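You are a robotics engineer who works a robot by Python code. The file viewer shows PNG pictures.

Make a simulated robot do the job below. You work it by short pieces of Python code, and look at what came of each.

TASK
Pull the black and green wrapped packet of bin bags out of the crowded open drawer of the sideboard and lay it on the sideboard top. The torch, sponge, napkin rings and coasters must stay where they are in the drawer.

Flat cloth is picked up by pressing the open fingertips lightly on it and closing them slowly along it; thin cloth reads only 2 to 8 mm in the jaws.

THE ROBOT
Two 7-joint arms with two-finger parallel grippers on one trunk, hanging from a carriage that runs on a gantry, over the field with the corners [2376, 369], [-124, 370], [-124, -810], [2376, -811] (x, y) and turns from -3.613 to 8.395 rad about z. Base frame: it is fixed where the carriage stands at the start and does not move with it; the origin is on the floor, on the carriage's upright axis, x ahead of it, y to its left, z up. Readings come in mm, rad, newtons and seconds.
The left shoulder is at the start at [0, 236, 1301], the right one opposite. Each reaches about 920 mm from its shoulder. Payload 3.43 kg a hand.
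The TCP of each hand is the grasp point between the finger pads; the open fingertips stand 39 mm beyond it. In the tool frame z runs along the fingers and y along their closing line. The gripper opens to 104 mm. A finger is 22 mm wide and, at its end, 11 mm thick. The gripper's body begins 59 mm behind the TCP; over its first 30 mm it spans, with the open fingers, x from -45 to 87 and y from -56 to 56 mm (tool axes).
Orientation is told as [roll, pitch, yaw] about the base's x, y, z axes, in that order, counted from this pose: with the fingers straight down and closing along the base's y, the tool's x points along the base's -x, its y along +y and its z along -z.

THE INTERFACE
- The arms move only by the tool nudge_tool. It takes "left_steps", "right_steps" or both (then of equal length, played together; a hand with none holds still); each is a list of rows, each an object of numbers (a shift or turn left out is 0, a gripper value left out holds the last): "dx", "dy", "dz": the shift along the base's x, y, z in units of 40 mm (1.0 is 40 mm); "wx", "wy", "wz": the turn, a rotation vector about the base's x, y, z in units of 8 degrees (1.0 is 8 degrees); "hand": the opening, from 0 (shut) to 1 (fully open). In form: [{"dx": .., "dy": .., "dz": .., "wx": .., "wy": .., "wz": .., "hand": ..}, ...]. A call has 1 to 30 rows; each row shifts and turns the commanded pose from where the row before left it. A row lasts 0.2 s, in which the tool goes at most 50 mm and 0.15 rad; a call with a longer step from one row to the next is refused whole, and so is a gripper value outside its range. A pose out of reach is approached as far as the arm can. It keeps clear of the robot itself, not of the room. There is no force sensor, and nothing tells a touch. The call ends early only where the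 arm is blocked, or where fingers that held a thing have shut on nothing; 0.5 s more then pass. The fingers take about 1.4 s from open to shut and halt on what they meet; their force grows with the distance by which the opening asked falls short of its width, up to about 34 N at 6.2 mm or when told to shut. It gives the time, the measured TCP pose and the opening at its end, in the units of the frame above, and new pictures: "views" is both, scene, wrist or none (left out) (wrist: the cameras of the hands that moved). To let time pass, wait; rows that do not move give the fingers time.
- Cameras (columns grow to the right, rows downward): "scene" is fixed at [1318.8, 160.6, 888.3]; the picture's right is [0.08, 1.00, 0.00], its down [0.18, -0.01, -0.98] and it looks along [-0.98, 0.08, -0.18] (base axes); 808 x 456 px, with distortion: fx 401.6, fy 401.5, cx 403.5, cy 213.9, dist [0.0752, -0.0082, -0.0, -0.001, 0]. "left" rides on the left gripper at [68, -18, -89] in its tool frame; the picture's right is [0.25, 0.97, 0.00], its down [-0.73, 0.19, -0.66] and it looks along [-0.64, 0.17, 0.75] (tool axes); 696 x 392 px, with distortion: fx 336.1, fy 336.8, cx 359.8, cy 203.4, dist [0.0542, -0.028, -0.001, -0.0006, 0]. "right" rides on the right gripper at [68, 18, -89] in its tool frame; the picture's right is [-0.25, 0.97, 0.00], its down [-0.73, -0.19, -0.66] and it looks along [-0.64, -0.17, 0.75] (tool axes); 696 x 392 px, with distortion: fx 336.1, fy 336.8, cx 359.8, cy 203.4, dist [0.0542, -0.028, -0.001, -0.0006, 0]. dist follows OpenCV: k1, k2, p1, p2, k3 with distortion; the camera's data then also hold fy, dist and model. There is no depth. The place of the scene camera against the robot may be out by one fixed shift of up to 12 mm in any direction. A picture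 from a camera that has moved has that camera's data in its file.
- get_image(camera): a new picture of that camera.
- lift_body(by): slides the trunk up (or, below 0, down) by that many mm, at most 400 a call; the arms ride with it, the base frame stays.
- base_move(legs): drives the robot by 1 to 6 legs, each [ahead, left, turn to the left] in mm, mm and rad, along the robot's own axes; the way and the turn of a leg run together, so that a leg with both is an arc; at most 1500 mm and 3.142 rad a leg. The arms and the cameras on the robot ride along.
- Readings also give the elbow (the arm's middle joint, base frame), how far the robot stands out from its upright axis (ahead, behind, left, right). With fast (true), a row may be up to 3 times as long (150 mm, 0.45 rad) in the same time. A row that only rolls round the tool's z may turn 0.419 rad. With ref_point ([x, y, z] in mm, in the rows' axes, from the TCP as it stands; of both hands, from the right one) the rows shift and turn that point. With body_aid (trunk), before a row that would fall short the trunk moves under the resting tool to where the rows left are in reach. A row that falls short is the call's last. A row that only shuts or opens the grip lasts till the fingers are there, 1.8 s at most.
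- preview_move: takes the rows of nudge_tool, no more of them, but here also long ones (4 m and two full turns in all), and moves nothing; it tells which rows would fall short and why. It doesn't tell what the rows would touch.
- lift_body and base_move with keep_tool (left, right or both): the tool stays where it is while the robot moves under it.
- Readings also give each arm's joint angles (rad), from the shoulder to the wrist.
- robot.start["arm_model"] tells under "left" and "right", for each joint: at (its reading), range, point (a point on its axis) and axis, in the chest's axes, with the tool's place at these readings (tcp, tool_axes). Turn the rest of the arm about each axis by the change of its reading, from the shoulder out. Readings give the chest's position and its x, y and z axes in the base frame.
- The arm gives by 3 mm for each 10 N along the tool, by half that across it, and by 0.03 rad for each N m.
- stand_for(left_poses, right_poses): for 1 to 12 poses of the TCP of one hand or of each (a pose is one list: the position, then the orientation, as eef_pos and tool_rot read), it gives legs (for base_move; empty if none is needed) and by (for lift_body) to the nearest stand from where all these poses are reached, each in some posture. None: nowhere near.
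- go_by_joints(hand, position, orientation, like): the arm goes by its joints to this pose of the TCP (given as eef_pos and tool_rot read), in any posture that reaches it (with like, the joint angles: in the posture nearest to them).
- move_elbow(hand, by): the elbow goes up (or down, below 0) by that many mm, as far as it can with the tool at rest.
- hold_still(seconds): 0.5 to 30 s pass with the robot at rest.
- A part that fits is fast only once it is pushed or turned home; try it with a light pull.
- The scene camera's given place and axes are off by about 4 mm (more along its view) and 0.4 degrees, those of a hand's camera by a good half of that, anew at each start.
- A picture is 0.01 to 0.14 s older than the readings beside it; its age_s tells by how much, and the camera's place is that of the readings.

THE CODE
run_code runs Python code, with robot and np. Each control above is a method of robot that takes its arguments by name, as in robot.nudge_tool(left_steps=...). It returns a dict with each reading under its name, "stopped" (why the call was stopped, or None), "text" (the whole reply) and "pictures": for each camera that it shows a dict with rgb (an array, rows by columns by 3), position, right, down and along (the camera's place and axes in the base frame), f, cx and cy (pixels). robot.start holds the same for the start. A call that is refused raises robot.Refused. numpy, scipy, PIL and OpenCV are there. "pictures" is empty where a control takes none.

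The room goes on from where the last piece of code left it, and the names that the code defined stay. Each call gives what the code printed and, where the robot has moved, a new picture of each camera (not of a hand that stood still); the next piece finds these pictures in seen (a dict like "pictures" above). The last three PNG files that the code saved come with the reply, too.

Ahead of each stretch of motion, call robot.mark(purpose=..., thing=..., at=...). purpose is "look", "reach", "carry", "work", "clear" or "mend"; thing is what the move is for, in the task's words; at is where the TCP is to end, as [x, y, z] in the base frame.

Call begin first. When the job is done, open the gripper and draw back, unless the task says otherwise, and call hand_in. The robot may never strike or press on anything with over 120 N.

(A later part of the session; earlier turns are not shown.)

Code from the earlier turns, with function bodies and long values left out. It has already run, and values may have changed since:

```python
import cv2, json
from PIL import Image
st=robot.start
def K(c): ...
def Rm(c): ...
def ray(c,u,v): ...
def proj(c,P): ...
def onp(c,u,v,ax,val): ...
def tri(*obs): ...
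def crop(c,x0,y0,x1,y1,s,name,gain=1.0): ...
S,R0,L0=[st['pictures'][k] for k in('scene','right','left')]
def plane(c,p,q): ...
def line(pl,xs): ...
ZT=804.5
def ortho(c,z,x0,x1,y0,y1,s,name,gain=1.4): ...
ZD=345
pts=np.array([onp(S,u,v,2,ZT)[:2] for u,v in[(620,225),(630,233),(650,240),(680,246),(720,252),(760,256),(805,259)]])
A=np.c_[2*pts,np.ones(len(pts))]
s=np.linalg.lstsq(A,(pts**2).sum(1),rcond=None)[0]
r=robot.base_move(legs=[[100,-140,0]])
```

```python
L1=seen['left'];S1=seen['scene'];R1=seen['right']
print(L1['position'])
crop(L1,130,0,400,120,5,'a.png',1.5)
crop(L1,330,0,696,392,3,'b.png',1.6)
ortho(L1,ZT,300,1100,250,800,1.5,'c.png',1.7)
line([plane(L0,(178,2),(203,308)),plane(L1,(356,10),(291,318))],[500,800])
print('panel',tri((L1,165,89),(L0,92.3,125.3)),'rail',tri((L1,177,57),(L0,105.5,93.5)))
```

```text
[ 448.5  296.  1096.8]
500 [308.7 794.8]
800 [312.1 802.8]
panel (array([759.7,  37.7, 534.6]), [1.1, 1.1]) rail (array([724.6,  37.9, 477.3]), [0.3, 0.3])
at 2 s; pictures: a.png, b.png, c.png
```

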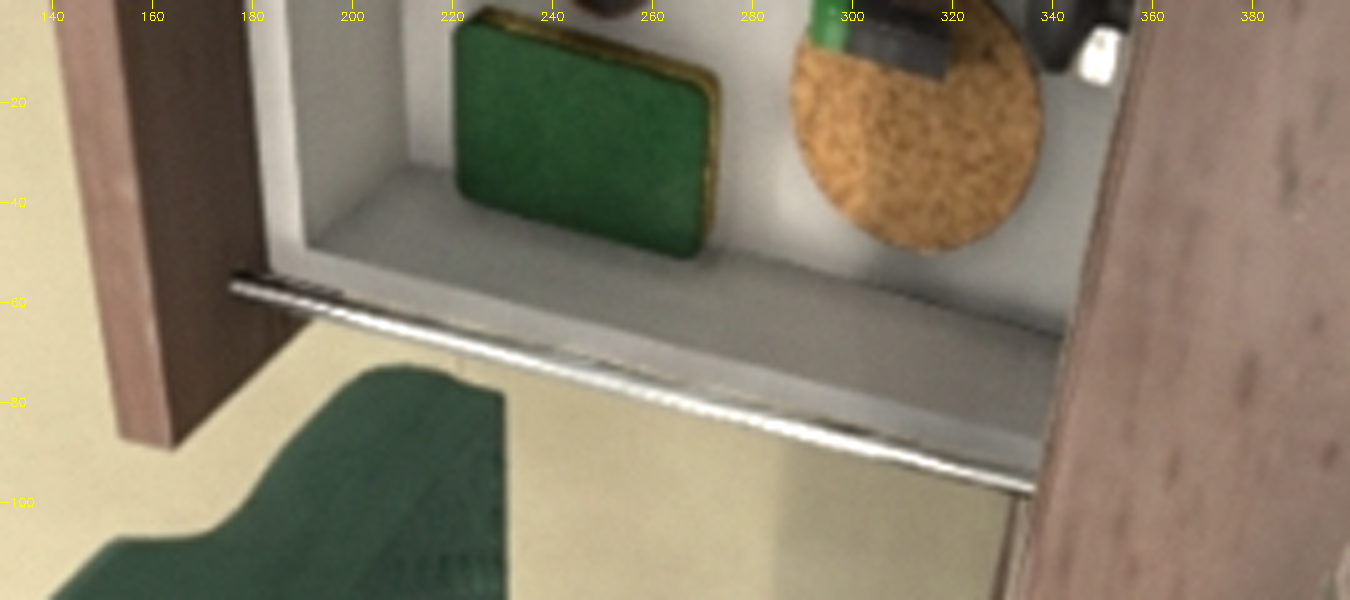

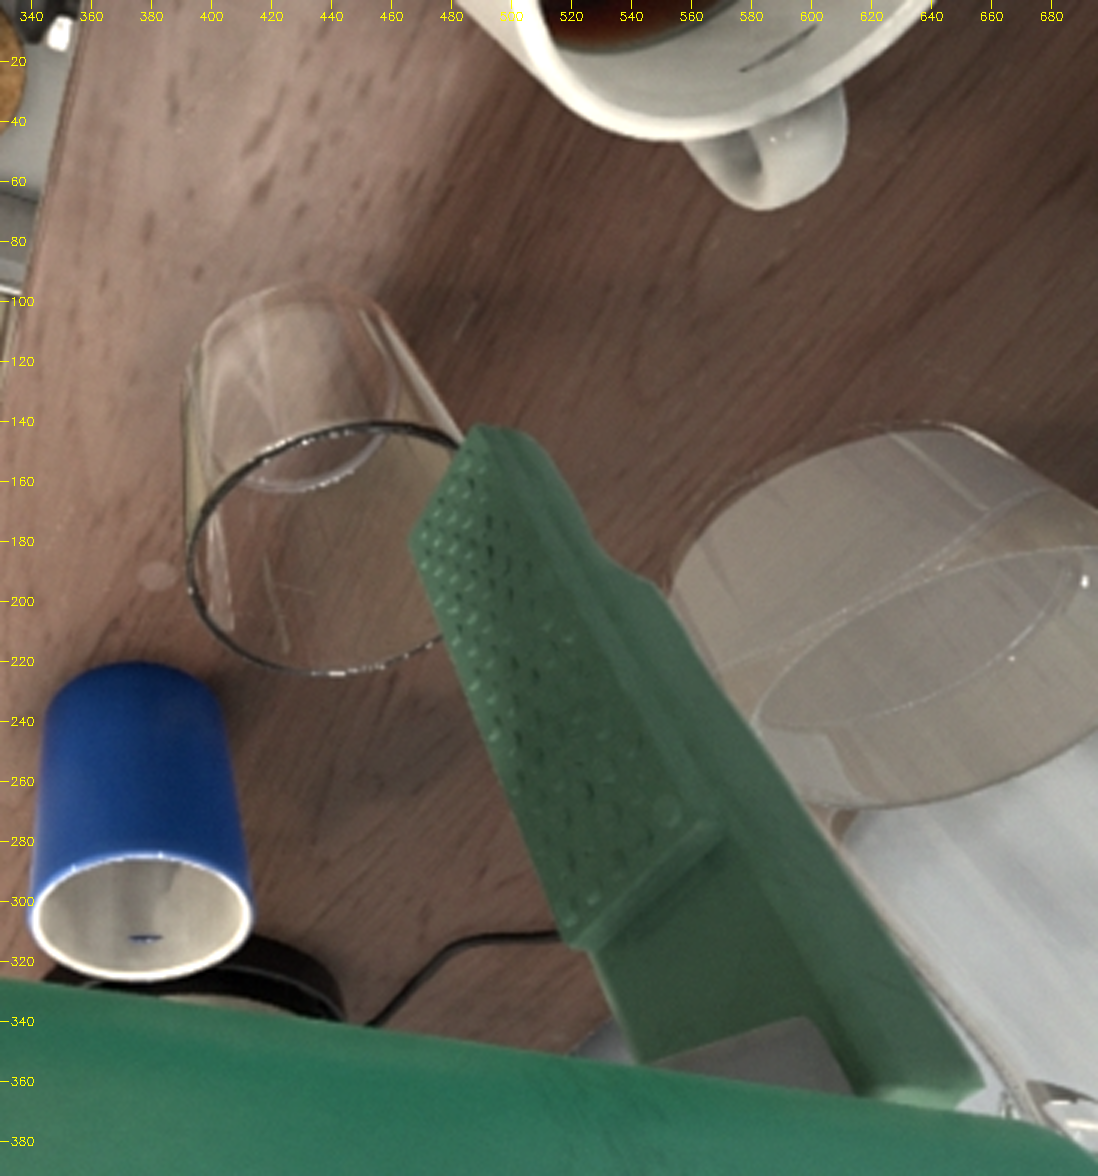

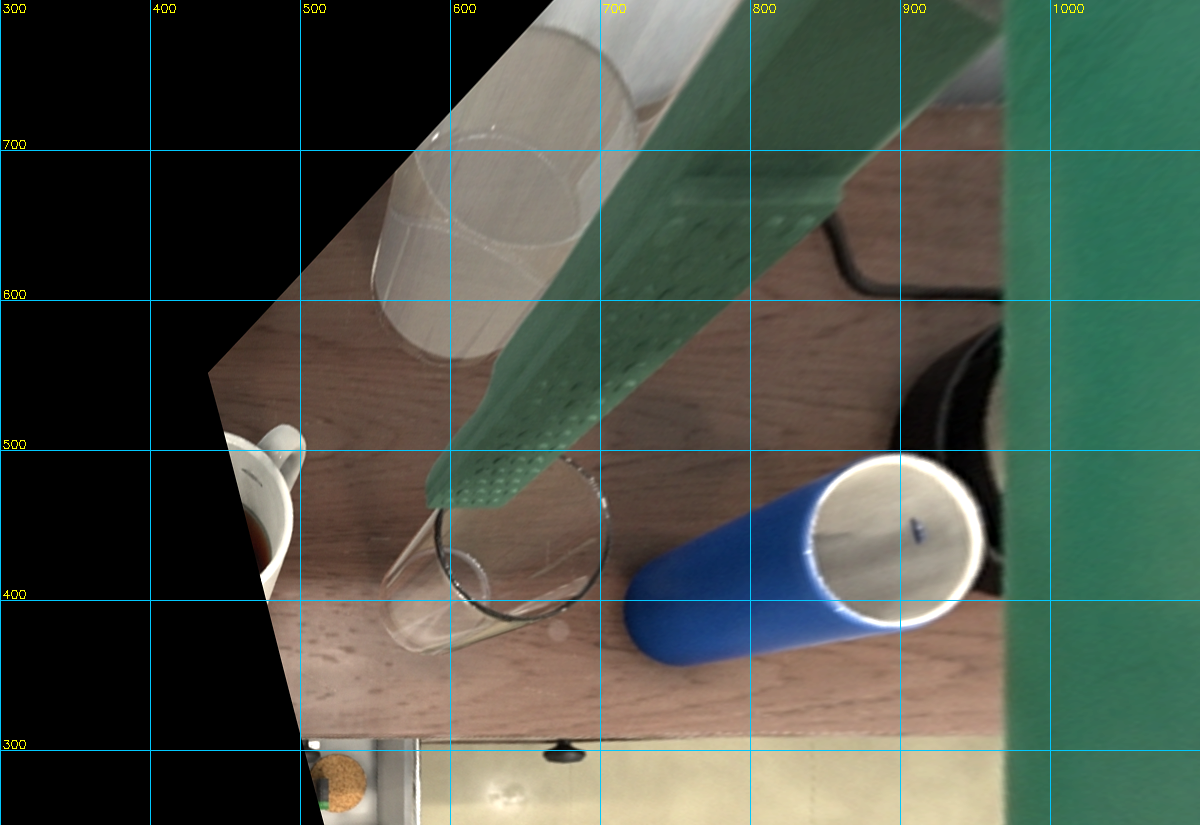

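```python
def samp(c,P):
    uv=proj(c,P.reshape(-1,3)).astype('f4').reshape(P.shape[:2]+(2,))
    return cv2.remap(c['rgb'].astype('f4').mean(2),uv[...,0],uv[...,1],cv2.INTER_CUBIC)
def hp(a): return cv2.GaussianBlur(a,(0,0),1.2)-cv2.GaussianBlur(a,(0,0),7)
def match(ca,cb,x0,x1,y0,y1,z,m=12):
    X,Y=np.meshgrid(np.arange(x0-m,x1+m,1.),np.arange(y0-m,y1+m,1.));P=np.stack([X,Y,X*0+z],2)
    a=hp(samp(ca,P))[m:-m,m:-m];b=hp(samp(cb,P))
    r=cv2.matchTemplate(b,a,cv2.TM_CCOEFF_NORMED);r=cv2.resize(r,None,fx=5,fy=5,interpolation=cv2.INTER_CUBIC)
    _,mx,_,l=cv2.minMaxLoc(r);d=(np.array(l)+.5)/5-.5-m
    C=np.array([(x0+x1)/2,(y0+y1)/2,z]);return round(mx,2),d,tri((ca,*proj(ca,C)[0]),(cb,*proj(cb,C+[d[0],d[1],0])[0]))
print(match(L0,L1,520,590,490,550,ZT))
print(match(L0,L1,740,830,320,340,ZT,8))
print(match(L0,L1,662,682,374,392,ZT,8))
print('knob2',tri((L1,309,180),(S,472.5-3.5,301)))
print('knob1',tri((L1,340,3),(S,442-3.5,251)), onp(L1,335,5,2,675))
print('packet end',tri((L1,291.5,8.5),(R0,481,13.5)),tri((L1,318.5,15.5),(R0,508,6)))
for z in (360,375): print(onp(L1,291.5,8.5,2,z),onp(L1,318.5,15.5,2,z))
print('floor corner',tri((L1,211.5,32),(L0,148,66)))
print('mug handle',tri((L1,598,55),(L0,350,148)))
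print('jug handle',tri((L1,680,366),(S,655-3.5,76)))
from scipy.spatial.transform import Rotation as Rot
AM=st['arm_model']['left']
def fk(r):
    q=np.array(r['left_joint angles'])-AM['at'];R=np.eye(3);t=np.zeros(3);out=[]
    for p,a,d in zip(AM['point'],AM['axis'],q):
        p=np.array(p);out.append(R@p+t);Ri=Rot.from_rotvec(np.array(a)*d).as_matrix();t=R@(p-Ri@p)+t;R=R@Ri
    out.append(R@np.array(AM['tcp'])+t)
    return np.array(out)@np.array(r['chest axes'])+r['chest position']
print(robot.preview_move(left_steps=[dict(dx=-25/40,dy=-65/40,dz=-45/40),dict(dx=-30/40,dy=-55/40,dz=-100/40),dict(dx=-15/40,dz=-90/40)])['text'])
```

```text
(0.97, array([-0.4, -2.4]), (array([556.2, 520.4, 801.7]), [0.7, 0.7]))
(0.73, array([ 0.8, -3.4]), (array([794.4, 327.6, 797.7]), [0.5, 0.5]))
(0.84, array([ 0.6, -4.2]), (array([679.3, 381.5, 797. ]), [0.8, 0.8]))
knob2 (array([785. , 297.7, 665.1]), [1.7, 1.7])
knob1 (array([532.8, 294.8, 668.6]), [0.7, 0.7]) [534.8 290.6 675. ]
packet end (array([624.2, 207.4, 356.7]), [2.8, 2.8]) (array([624.9, 259. , 351.7]), [1.6, 1.6])
[626.3 207.4 360. ] [624.6 259.2 360. ]
[622.6 209.2 375. ] [621.  259.9 375. ]
floor corner (array([713.8,  55.5, 346.9]), [1.0, 1.0])
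mug handle (array([480. , 456.9, 875.3]), [0.4, 0.4])
jug handle (array([653.9, 612.5, 982.5]), [6.8, 6.8])
every row is in reach
at 2 s; pictures: scene
```

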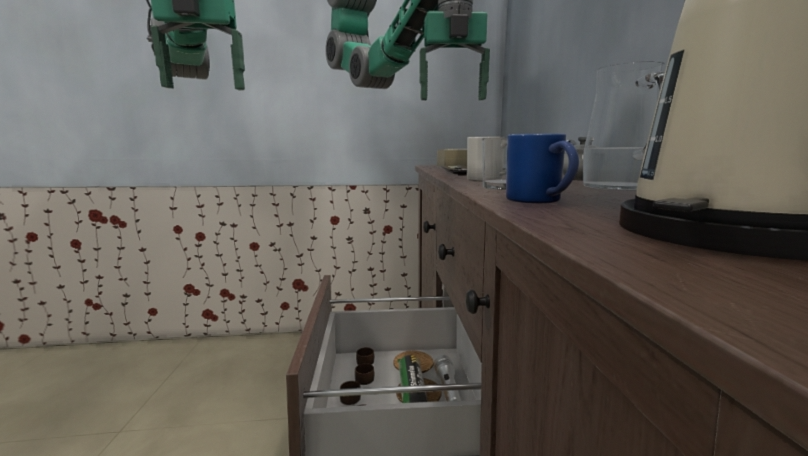

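```python
from scipy.interpolate import PchipInterpolator
def rows(way,n,hand=None):
    # way: list of [x,y,z,yaw_deg]; smooth path with eased ends
    W=np.array([list(w)+[0]*(4-len(w)) for w in way],float)
    s=np.r_[0,np.cumsum(np.linalg.norm(np.diff(W[:,:3],axis=0),axis=1))]
    f=PchipInterpolator(s,W)
    v=np.array([min(1,(i+1)/2.5,(n-i)/3.0) for i in range(n)]);t=np.r_[0,np.cumsum(v)]/v.sum()
    P=f(t*s[-1]);out=[]
    for i,d in enumerate(np.diff(P,axis=0)):
        o=dict(dx=float(d[0]/40),dy=float(d[1]/40),dz=float(d[2]/40),wz=float(d[3]/8))
        if hand is not None:o['hand']=float(hand)
        out.append(o)
    return out
p=np.array(r['left_eef_pos'])
rw=rows([p,[495,245,965],[470,195,870],[460,188,770]],10,hand=0.75)
print(robot.preview_move(left_steps=rw)['text'])
robot.mark(purpose='reach',thing='packet of bin bags',at=[460,188,770])
r=robot.nudge_tool(left_steps=rw)
print(r['text']);print(fk(r))
```

```text
every row is in reach
t: 4.3
left_eef_pos: [461.0, 189.0, 765.9]
left_tool_rot: [0.001, 0.001, 0.0]
left_grip_width: 78.0
left_joint angles: [0.23, -0.463, 0.616, 1.463, 2.492, 1.976, 2.262]
left_elbow: [91.1, 103.6, 1002.8]
right_eef_pos: [578.9, -129.3, 1013.1]
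right_tool_rot: [-0.001, -0.001, -0.001]
right_grip_width: 104.0
right_joint angles: [-0.464, 0.175, 0.806, 1.084, 1.831, 2.876, 2.295]
right_elbow: [266.3, -286.5, 1081.1]
left joints allow a turn about the tool's z of: [5.236, -0.698]
trunk travel left (down, up): [-314.0, 326.0]
robot x, y, heading: [106.4, -129.8, 0.001]
stands out: [540.0, 150.0, 383.0, 331.0]
chest position: [103.9, -131.1, 1300.4]
chest axes: [[1.0, -0.0001, -0.0001], [0.0001, 1.0, 0.0], [0.0001, 0.0, 1.0]]
[[ 103.9  104.8 1403.2]
 [ 103.9  104.8 1300.4]
 [  33.6   88.4 1155.8]
 [  93.7  102.4 1001.7]
 [ 212.5  130.3  969.7]
 [ 461.7  188.5  981.2]
 [ 461.7  188.6  911.2]
 [ 461.6  188.6  766.7]]
at 4 s; pictures: scene, left
```

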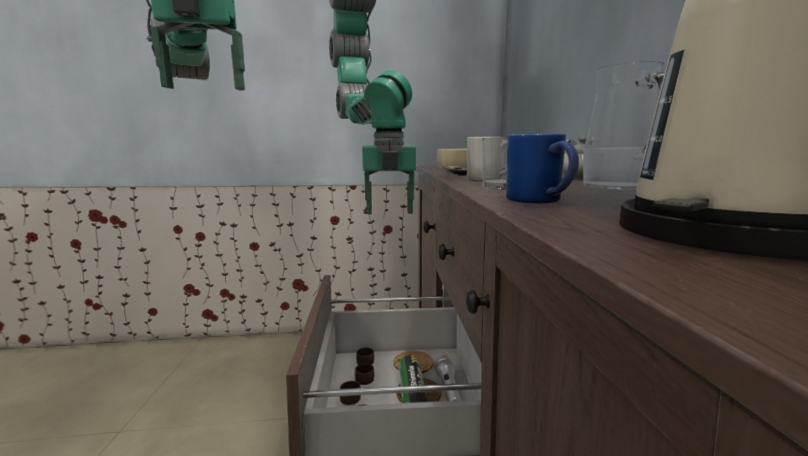

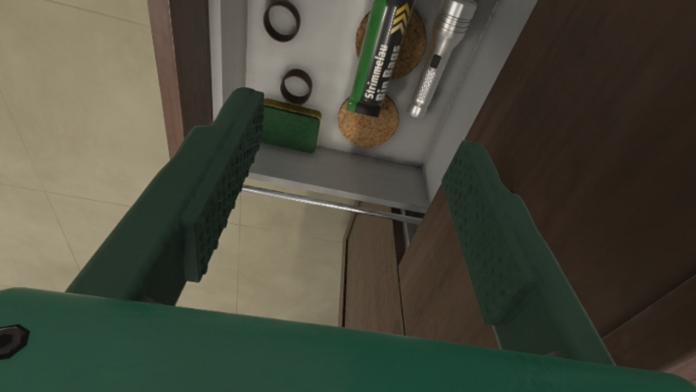

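```python
L2=seen['left'];S2=seen['scene'];r2=r
crop(L2,220,0,500,200,5,'a.png',1.6)
crop(S2,340,60,460,230,6,'b.png',1.6)
ortho(L2,370,430,750,30,400,3,'c.png',1.6)
print(proj(S2,[[461,189-39,765.9-39],[461,189+39,765.9-39],[461,189+39,765.9-59]]))
```

```text
[[367.5 217.5]
 [403.5 216.9]
 [403.5 225.9]]
at 4 s; pictures: a.png, b.png, c.png
```

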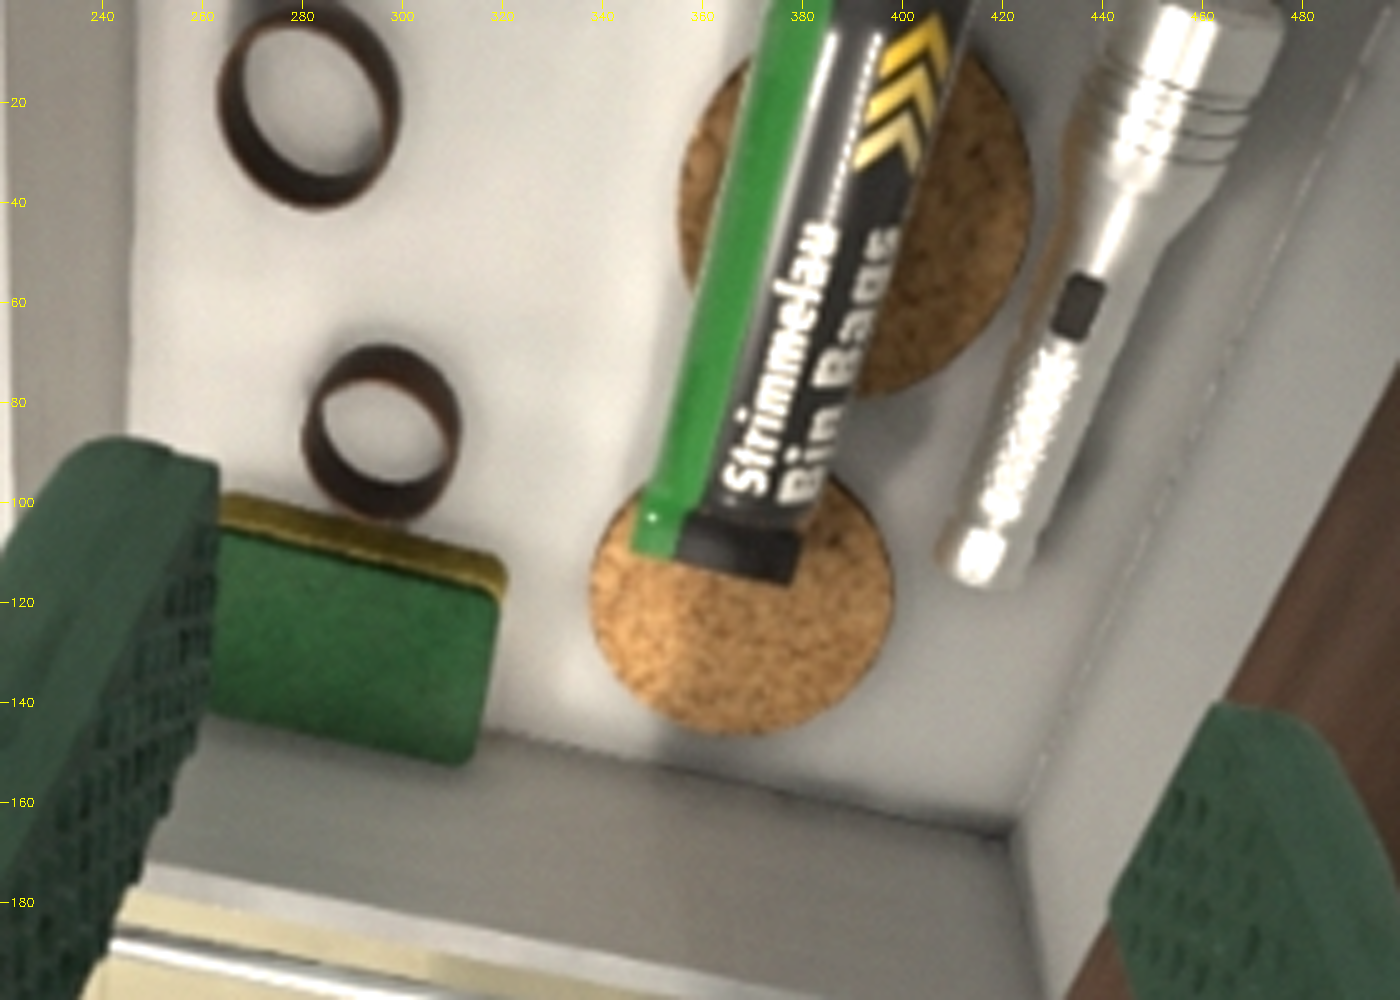

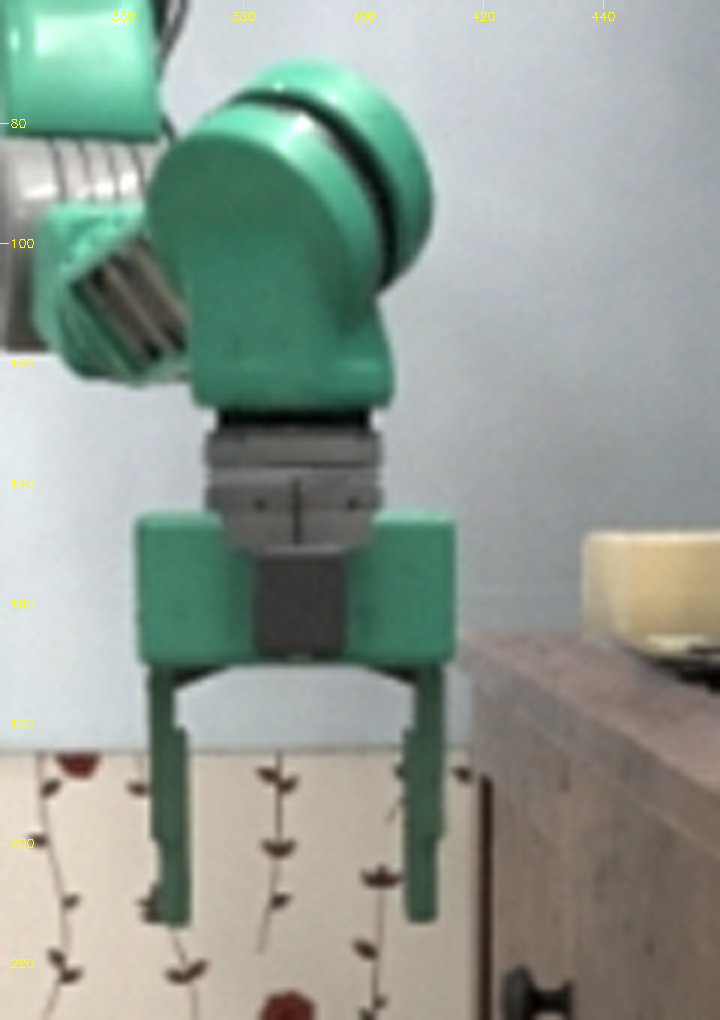

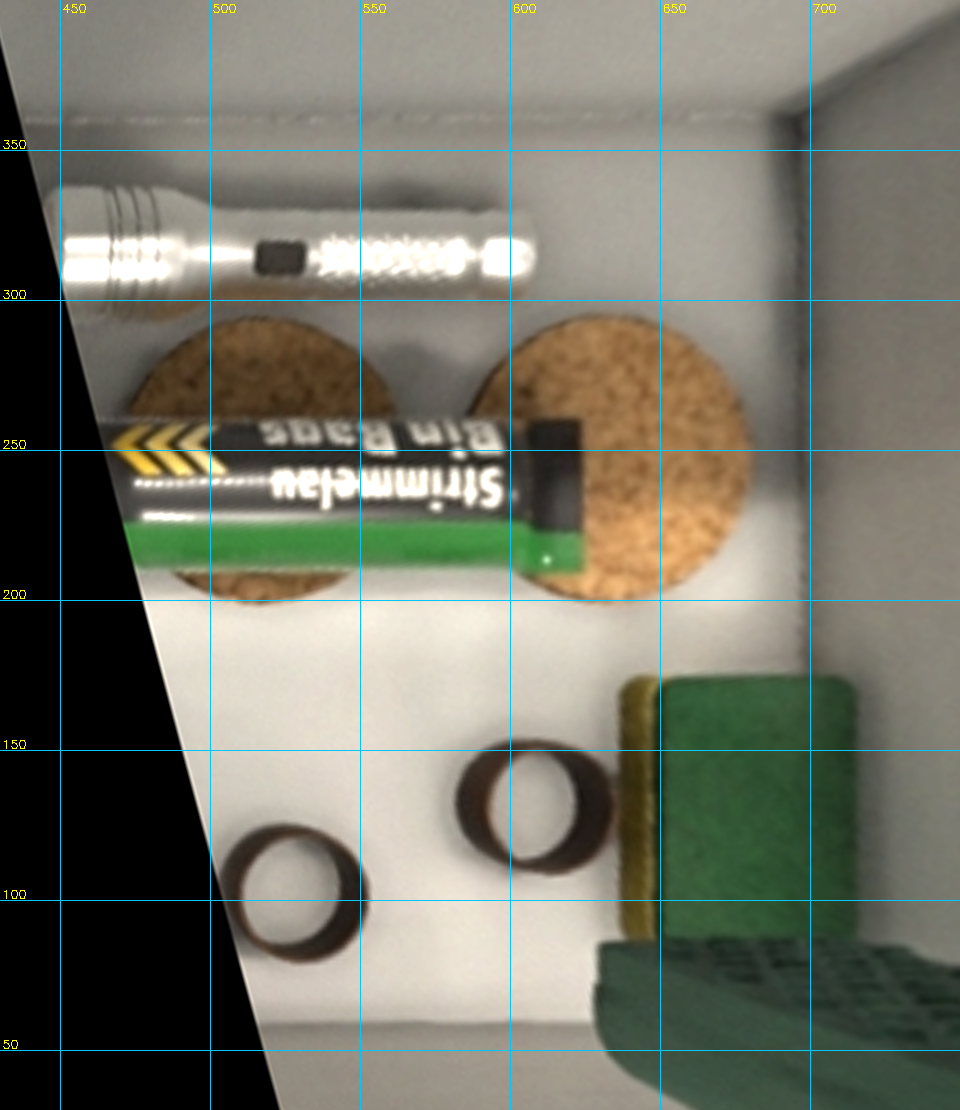

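```python
def tool(c,r,P):
    Rr=Rot.from_euler('xyz',r['left_tool_rot']).as_matrix()
    return (P-np.array(r['left_eef_pos']))@Rr
for c,rr,pts in[(L0,st,[(231,78.5,-52),(490,142,52),(466,180,52)]),(L2,r2,[(263.5,93,-39),(463,141,39),(442,178,39)])]:
    for u,v,y in pts: print(y,tool(c,rr,onp(c,u,v,1,c['position'][1]+18+y)),onp(c,u,v,1,c['position'][1]+18+y)-c['position'])
robot.mark(purpose='reach',thing='packet of bin bags',at=[461,189,556])
r=robot.lift_body(by=-210)
print(r['text']);print(fk(r))
```

```text
-52 [ -9.4 -49.2 -35.8] [  58.6  -34.  -125.4]
52 [-11.3  54.8 -32. ] [  56.6   70.  -121.5]
52 [  9.6  54.8 -33. ] [  77.5   70.  -122.6]
-39 [-10.2 -38.  -28.3] [  58.1  -21.  -118.9]
39 [-11.4  40.  -26.5] [  56.9   57.  -117.1]
39 [  8.3  40.  -27.6] [  76.5   57.  -118.2]
t: 7.2
left_eef_pos: [460.6, 188.1, 558.0]
left_tool_rot: [0.001, 0.001, 0.0]
left_grip_width: 78.0
left_joint angles: [0.23, -0.45, 0.588, 1.485, 2.487, 1.986, 2.257]
left_elbow: [93.5, 101.4, 792.4]
right_eef_pos: [580.6, -128.4, 804.1]
right_tool_rot: [-0.001, -0.001, -0.001]
right_grip_width: 104.0
right_joint angles: [-0.464, 0.169, 0.819, 1.075, 1.836, 2.871, 2.302]
right_elbow: [267.8, -286.7, 874.2]
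trunk travel left (down, up): [-104.0, 536.0]
robot x, y, heading: [106.4, -129.8, 0.001]
stands out: [540.0, 148.0, 382.0, 331.0]
chest position: [103.9, -130.8, 1091.2]
chest axes: [[1.0, -0.0001, 0.0], [0.0001, 1.0, 0.0], [0.0, 0.0, 1.0]]
[[ 103.9  105.1 1194. ]
 [ 103.9  105.1 1091.2]
 [  35.5   89.1  945.7]
 [  93.3  102.6  790.7]
 [ 212.4  130.5  759.5]
 [ 461.4  188.8  772.9]
 [ 461.4  188.8  702.9]
 [ 461.4  188.8  558.4]]
at 7 s; pictures: scene, right, left
```

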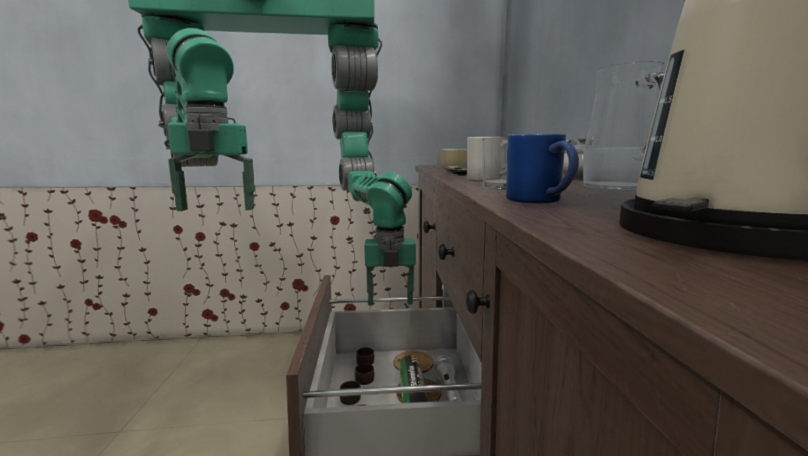

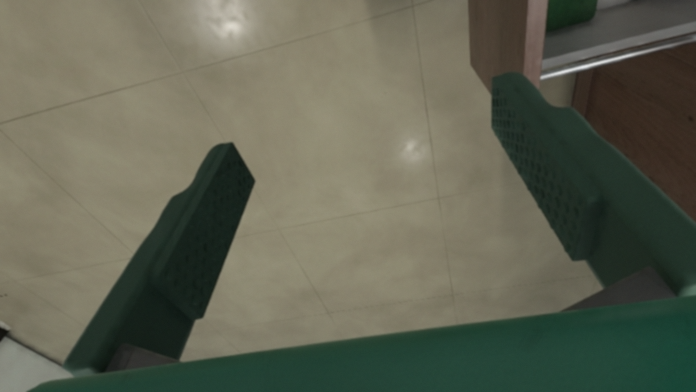

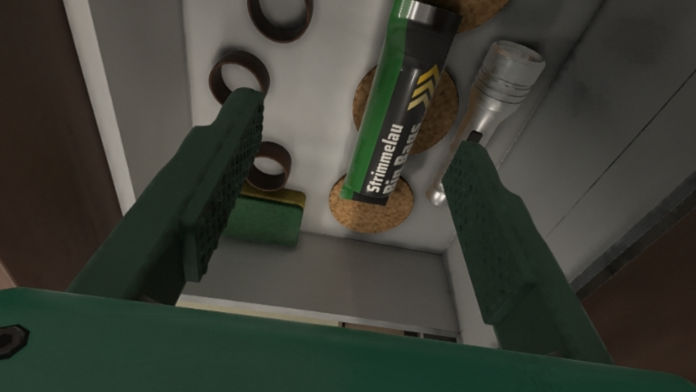

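```python
L3=seen['left'];S3=seen['scene'];r3=r
crop(L3,300,0,560,250,5,'a.png',1.8)
ortho(L3,375,400,720,150,380,4,'b.png',1.8)
print('text',match(L2,L3,520,580,226,242,400,8))
print('chev',match(L2,L3,470,500,236,252,398,5))
print('coaster',match(L2,L3,650,680,225,275,350,8))
print('coaster mid',match(L2,L3,510,540,278,292,350,4))
print('coaster L1',match(L1,L3,650,680,225,275,350,8))
crop(S3,350,220,480,410,6,'c.png',1.8)
```

```text
text (0.98, array([ 0.4, -0.4]), (array([549.9, 233.7, 400.6]), [0.2, 0.2]))
chev (0.84, array([ 0.6, -0.4]), (array([485. , 243.6, 399. ]), [0.3, 0.3]))
coaster (0.97, array([-0.4, -0.6]), (array([665.9, 250. , 348.4]), [0.2, 0.2]))
coaster mid (0.84, array([0. , 0.2]), (array([524.8, 284.9, 350.5]), [0.1, 0.1]))
coaster L1 (0.96, array([-0.4,  0. ]), (array([665.1, 250.1, 349.5]), [0.1, 0.1]))
at 7 s; pictures: a.png, b.png, c.png
```

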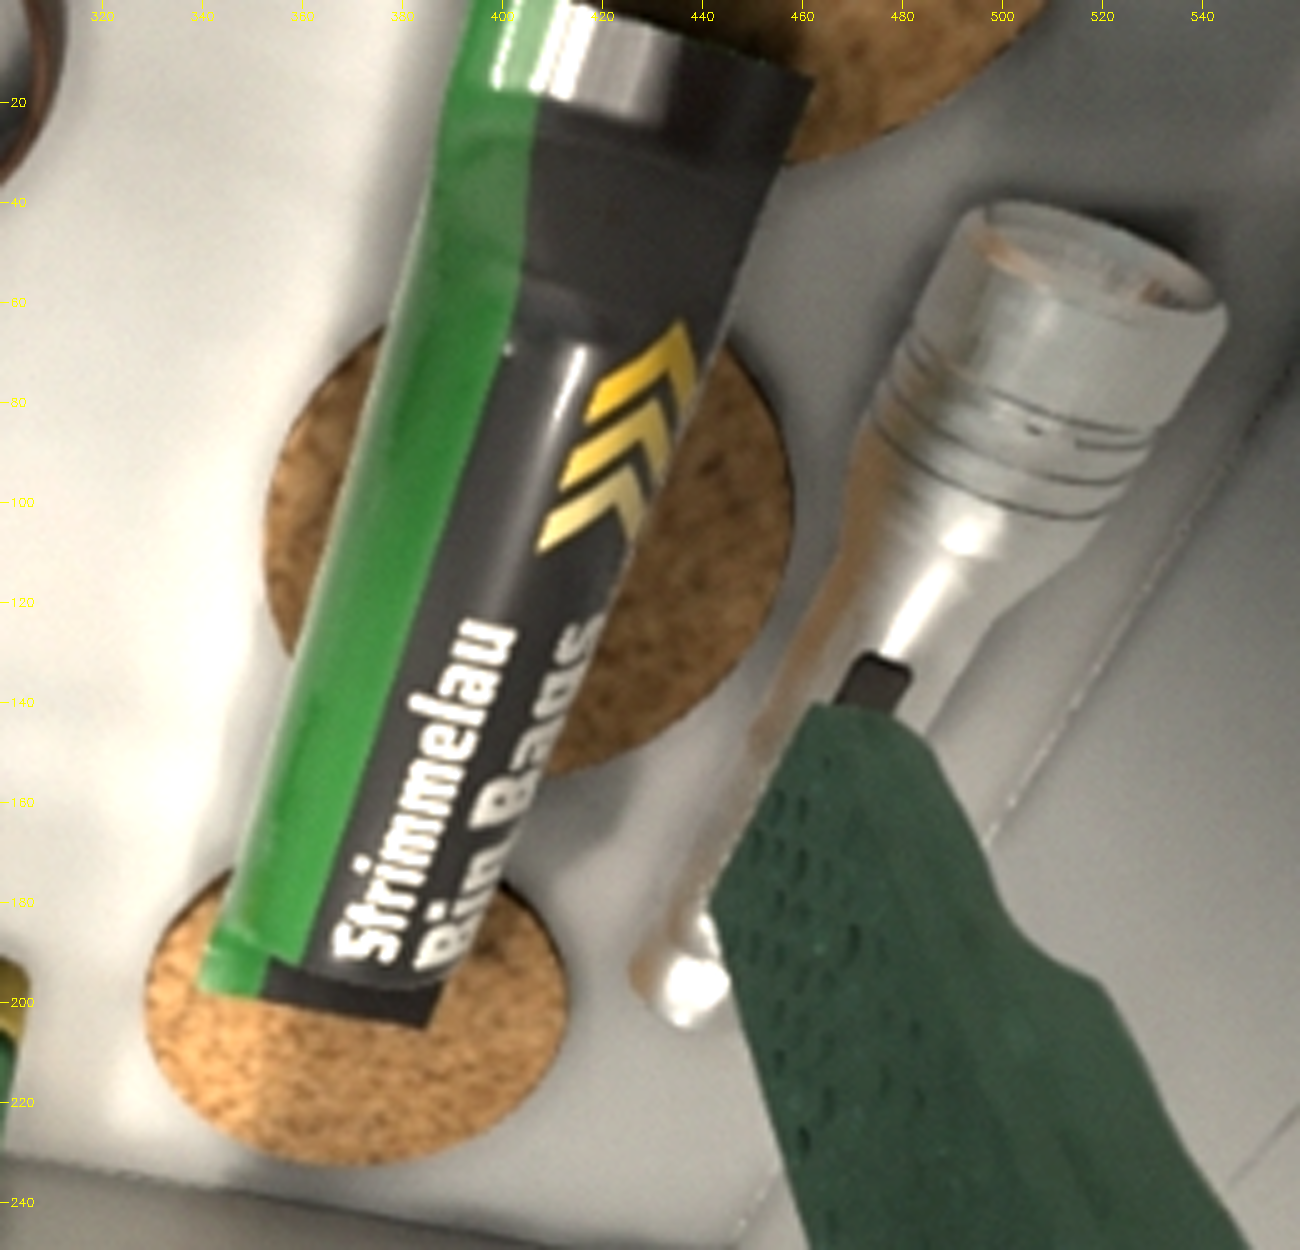

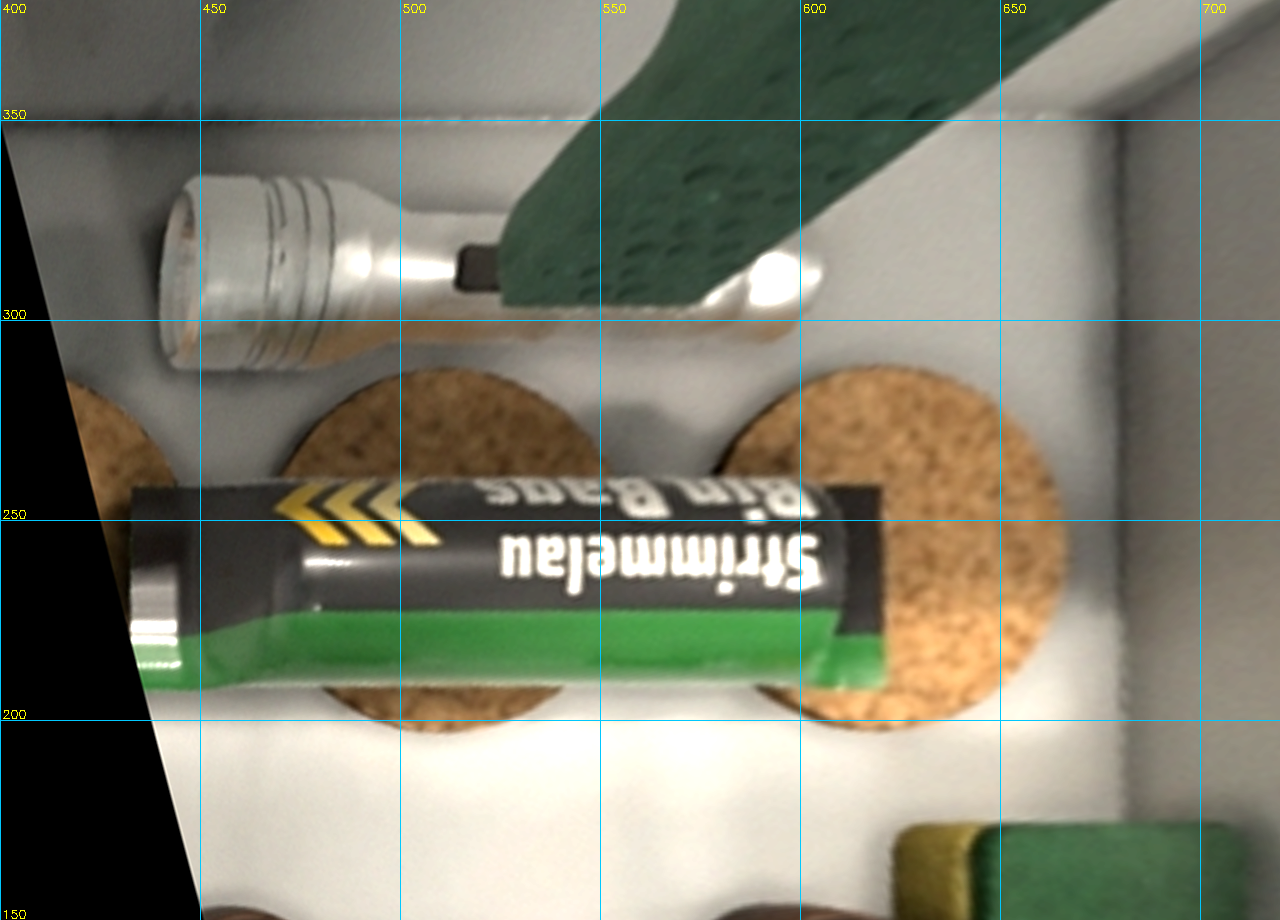

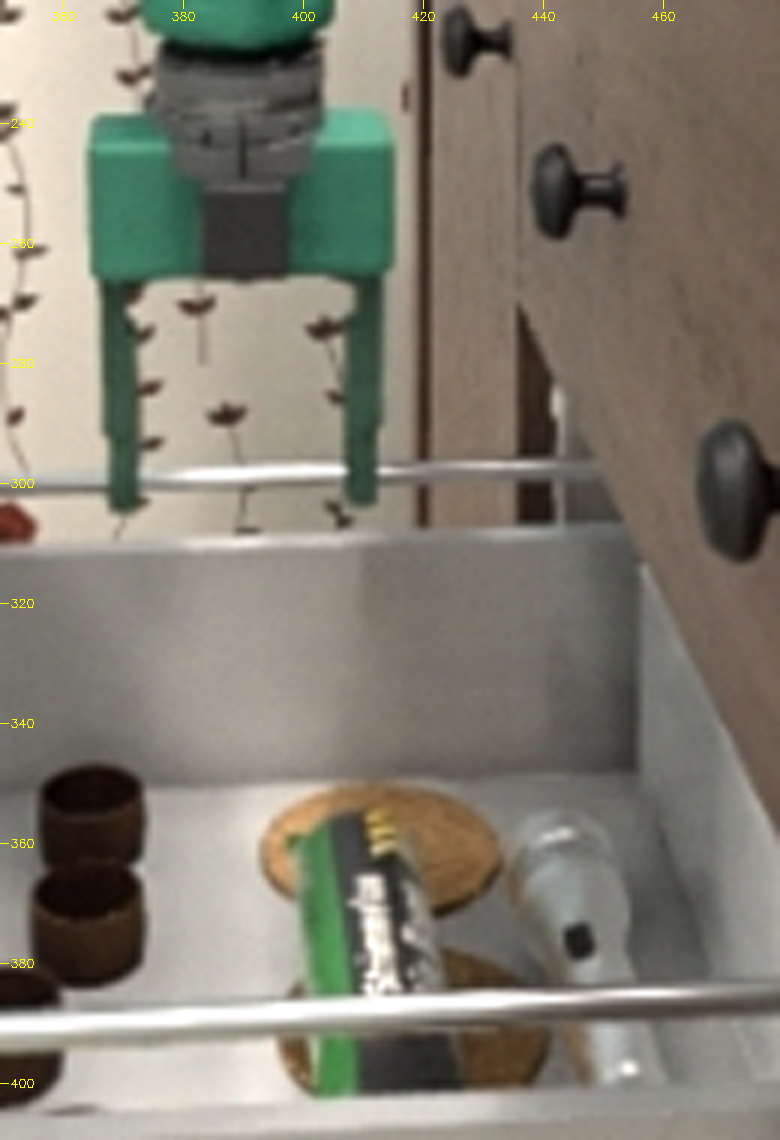

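```python
def rows2(way,n,hand=None):
    # way: [x,y,z,rx,ry,rz(deg)]
    W=np.array(way,float)
    s=np.r_[0,np.cumsum(np.linalg.norm(np.diff(W[:,:3],axis=0),axis=1))]
    f=PchipInterpolator(s,W)
    v=np.array([min(1,(i+1)/2.5,(n-i)/3.0) for i in range(n)]);t=np.r_[0,np.cumsum(v)]/v.sum()
    P=f(t*s[-1]);out=[]
    for a,b in zip(P[:-1],P[1:]):
        d=(b-a)[:3]/40;w=np.degrees((Rot.from_euler('xyz',b[3:],degrees=True)*Rot.from_euler('xyz',a[3:],degrees=True).inv()).as_rotvec())/8
        o=dict(zip(('dx','dy','dz','wx','wy','wz'),map(float,np.r_[d,w])))
        if hand is not None:o['hand']=float(hand)
        out.append(o)
    return out
def pose(r): return list(r['left_eef_pos'])+list(np.degrees(r['left_tool_rot']))
rw=rows2([pose(r),[505,211,500,6,0,0],[526.5,223.5,447,8,0,0]],7,hand=0.68)
pv=robot.preview_move(left_steps=rw+[dict(dy=7.7/40,dz=-56/40)])['text'];print(pv)
if 'every row' in pv:
    robot.mark(purpose='reach',thing='packet of bin bags',at=[526.5,223.5,447])
    r=robot.nudge_tool(left_steps=rw)
    print(r['text']);print(fk(r))
```

```text
every row is in reach
t: 9.1
left_eef_pos: [526.4, 224.6, 445.3]
left_tool_rot: [0.137, -0.004, -0.001]
left_grip_width: 70.9
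left_joint angles: [0.213, -0.04, 0.326, 1.04, 2.552, 1.543, 2.512]
left_elbow: [178.4, 122.8, 785.4]
right_eef_pos: [580.7, -128.5, 803.6]
right_tool_rot: [-0.001, -0.001, -0.001]
right_grip_width: 104.0
right_joint angles: [-0.464, 0.169, 0.815, 1.079, 1.838, 2.869, 2.304]
right_elbow: [266.5, -284.8, 876.0]
left joints allow a turn about the tool's z of: [5.585, -0.349]
trunk travel left (down, up): [-104.0, 536.0]
robot x, y, heading: [106.5, -129.8, 0.001]
stands out: [540.0, 95.0, 406.0, 331.0]
chest position: [104.1, -130.8, 1091.6]
chest axes: [[1.0, -0.0002, 0.0001], [0.0002, 1.0, 0.0], [-0.0001, 0.0, 1.0]]
[[ 104.1  105.1 1194.4]
 [ 104.1  105.1 1091.6]
 [  97.8  103.8  930.1]
 [ 177.6  121.   785.6]
 [ 283.   143.8  720. ]
 [ 525.9  196.2  658. ]
 [ 526.2  205.7  588.6]
 [ 526.7  225.2  445.4]]
at 9 s; pictures: scene, left
```

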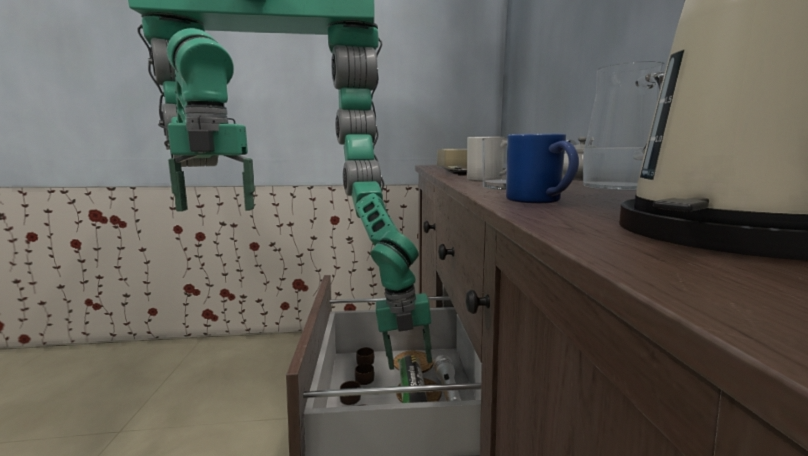

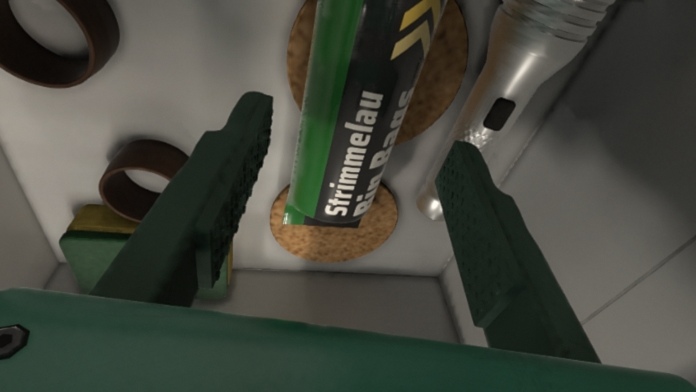

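```python
L4=seen['left'];S4=seen['scene'];r4=r
print('text',match(L3,L4,520,580,226,242,400,8))
print('coaster mid',match(L3,L4,510,540,276,290,350,4))
ortho(L4,375,450,700,150,350,4,'b.png',1.8)
crop(S4,350,220,480,410,6,'c.png',1.8)
```

```text
text (0.99, array([-1.8, -1.4]), (array([569.9, 241.7, 368.7]), [0.3, 0.3]))
coaster mid (0.9, array([-1.6, -1.8]), (array([525.4, 283.4, 347. ]), [1.0, 1.0]))
at 9 s; pictures: b.png, c.png
```

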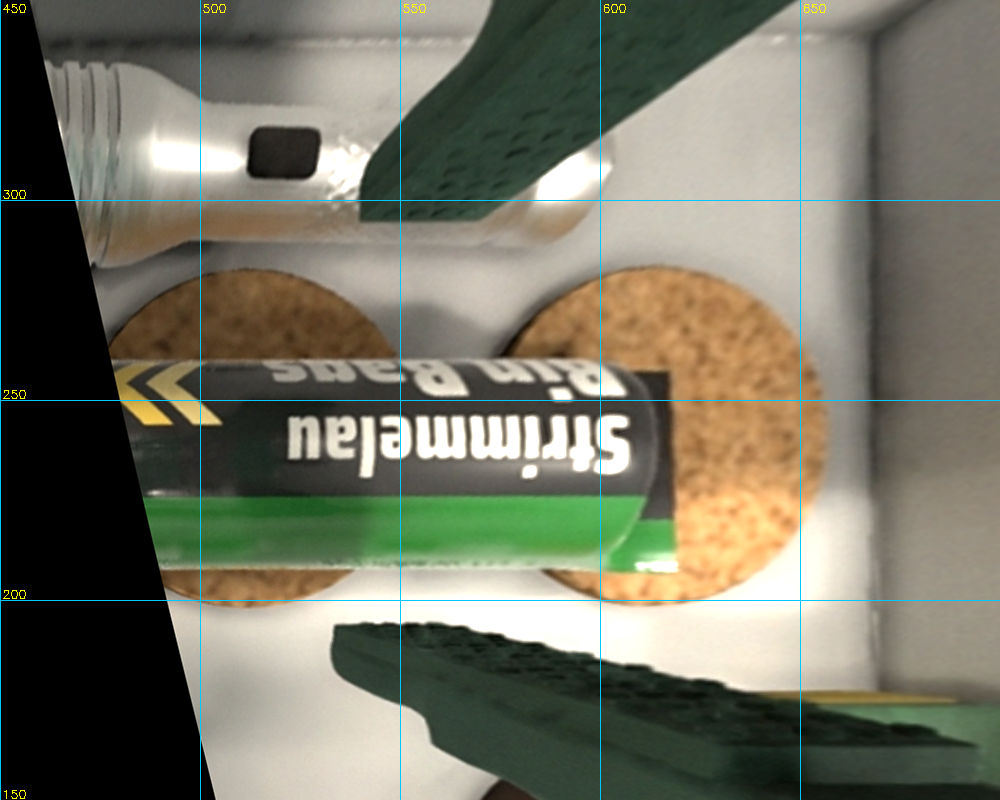

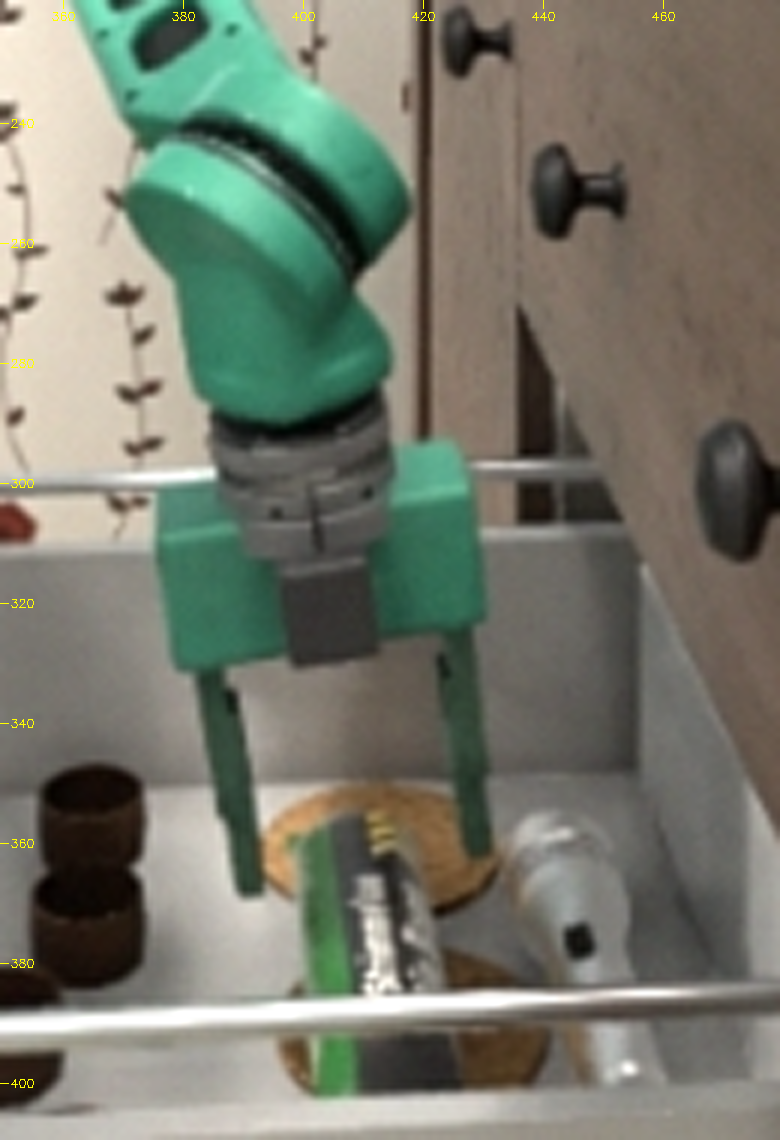

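```python
rw=rows2([pose(r),[526,230.4,391,8,0,0]],5)
robot.mark(purpose='reach',thing='packet of bin bags',at=[526,230.4,391])
r=robot.nudge_tool(left_steps=rw+[dict(hand=0.36)])
print(r['text'])
L5=robot.get_image(camera='left')['pictures']['left'];S5=robot.get_image(camera='scene')['pictures']['scene'];r5=r
crop(S5,350,240,480,420,6,'c.png',1.8)
```

```text
t: 11.6
left_eef_pos: [526.2, 230.2, 392.5]
left_tool_rot: [0.142, 0.003, 0.001]
left_grip_width: 50.3
left_joint angles: [0.223, 0.113, 0.199, 0.85, 2.611, 1.344, 2.604]
left_elbow: [207.5, 126.5, 787.5]
right_eef_pos: [580.4, -126.9, 803.3]
right_tool_rot: [-0.001, -0.001, -0.001]
right_grip_width: 104.0
right_joint angles: [-0.464, 0.169, 0.815, 1.079, 1.838, 2.869, 2.304]
right_elbow: [266.5, -284.8, 876.0]
left joints allow a turn about the tool's z of: [5.585, -0.349]
trunk travel left (down, up): [-104.0, 536.0]
robot x, y, heading: [106.4, -129.8, 0.001]
stands out: [539.0, 95.0, 409.0, 331.0]
chest position: [103.9, -130.8, 1091.5]
chest axes: [[1.0, -0.0001, 0.0], [0.0001, 1.0, 0.0], [0.0, 0.0, 1.0]]
at 12 s; pictures: scene, left, c.png
```

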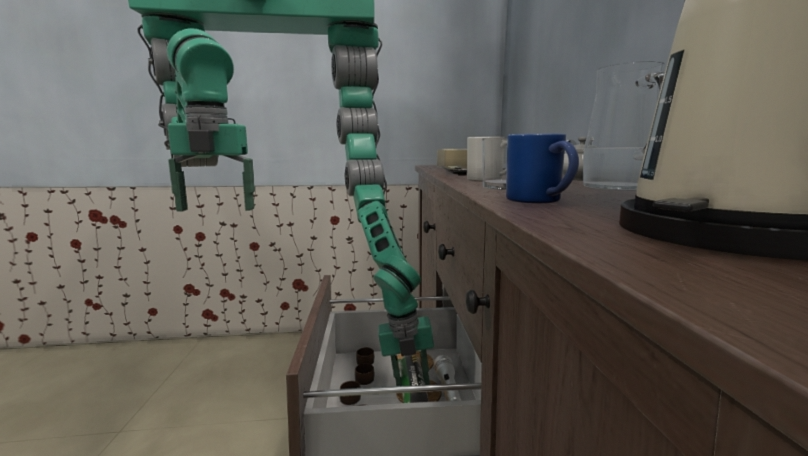

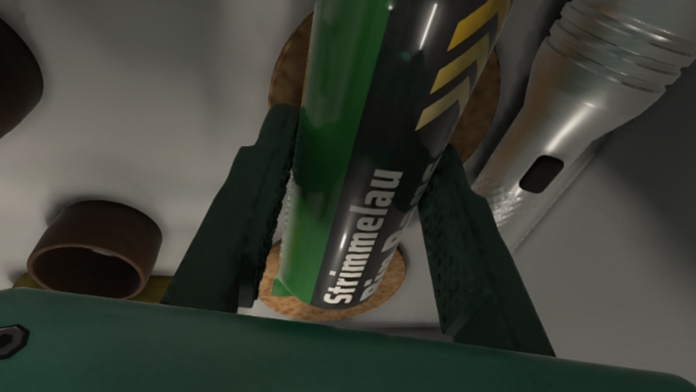

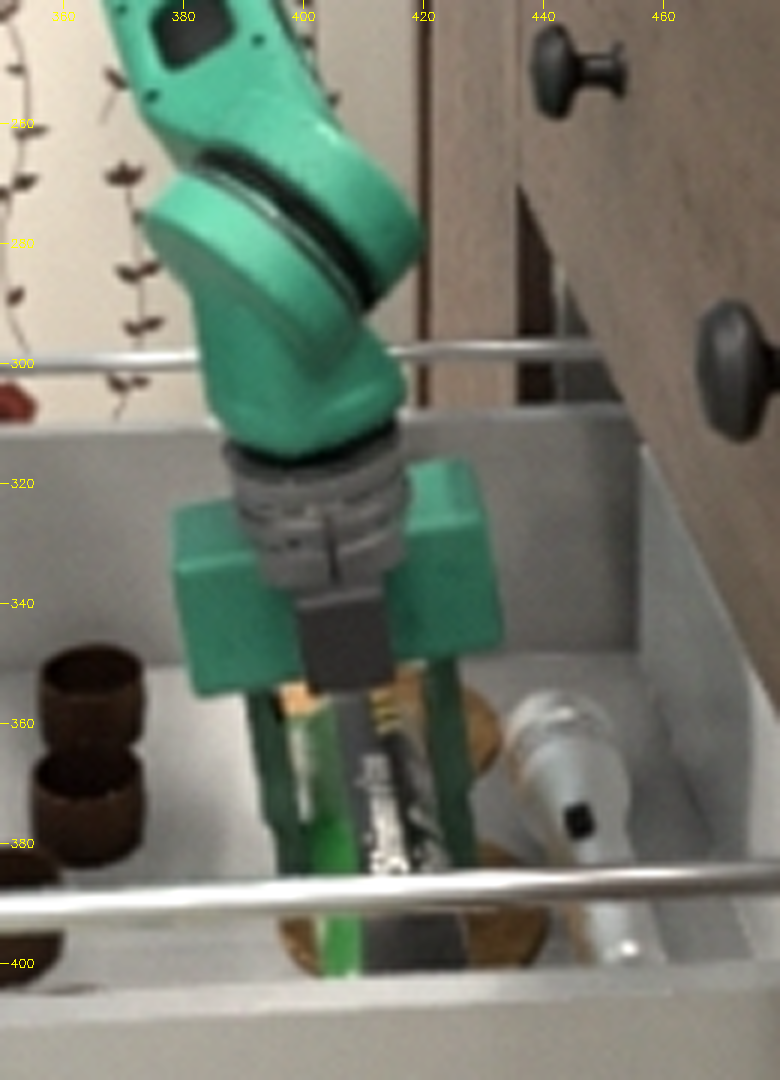

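```python
p=pose(r)
rw=rows2([p[:3]+[8,0,0],[526,222,455,8,0,0],[526,205,570,8,0,0],[526,205,735,8,0,0]],12)
pv=robot.preview_move(left_steps=rw)['text'];print(pv)
if 'every row' in pv:
    robot.mark(purpose='carry',thing='packet of bin bags',at=[526,205,735])
    r=robot.nudge_tool(left_steps=rw)
    print(r['text']);print(fk(r))
```

```text
every row is in reach
t: 14.5
left_eef_pos: [525.5, 207.1, 734.0]
left_tool_rot: [0.142, 0.003, 0.001]
left_grip_width: 50.3
left_joint angles: [0.169, -0.344, 0.951, 1.375, 1.958, 2.564, 1.881]
left_elbow: [170.4, 114.2, 830.7]
right_eef_pos: [580.4, -127.1, 803.1]
right_tool_rot: [-0.001, -0.001, -0.001]
right_grip_width: 104.0
right_joint angles: [-0.464, 0.182, 0.777, 1.105, 1.827, 2.88, 2.293]
right_elbow: [267.1, -283.4, 871.3]
left joints allow a turn about the tool's z of: [5.061, -1.396]
trunk travel left (down, up): [-104.0, 536.0]
robot x, y, heading: [106.5, -129.8, 0.001]
stands out: [539.0, 134.0, 385.0, 331.0]
chest position: [104.5, -130.6, 1093.8]
chest axes: [[1.0, -0.0002, -0.0001], [0.0002, 1.0, 0.0], [0.0001, 0.0, 1.0]]
[[ 104.6  105.3 1196.6]
 [ 104.5  105.3 1093.8]
 [  50.8   96.2  941.6]
 [ 172.1  116.8  830.2]
 [ 295.7  137.9  844. ]
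 [ 527.2  177.3  946.4]
 [ 526.9  187.   877. ]
 [ 526.4  207.1  733.9]]
at 14 s; pictures: scene, left
```

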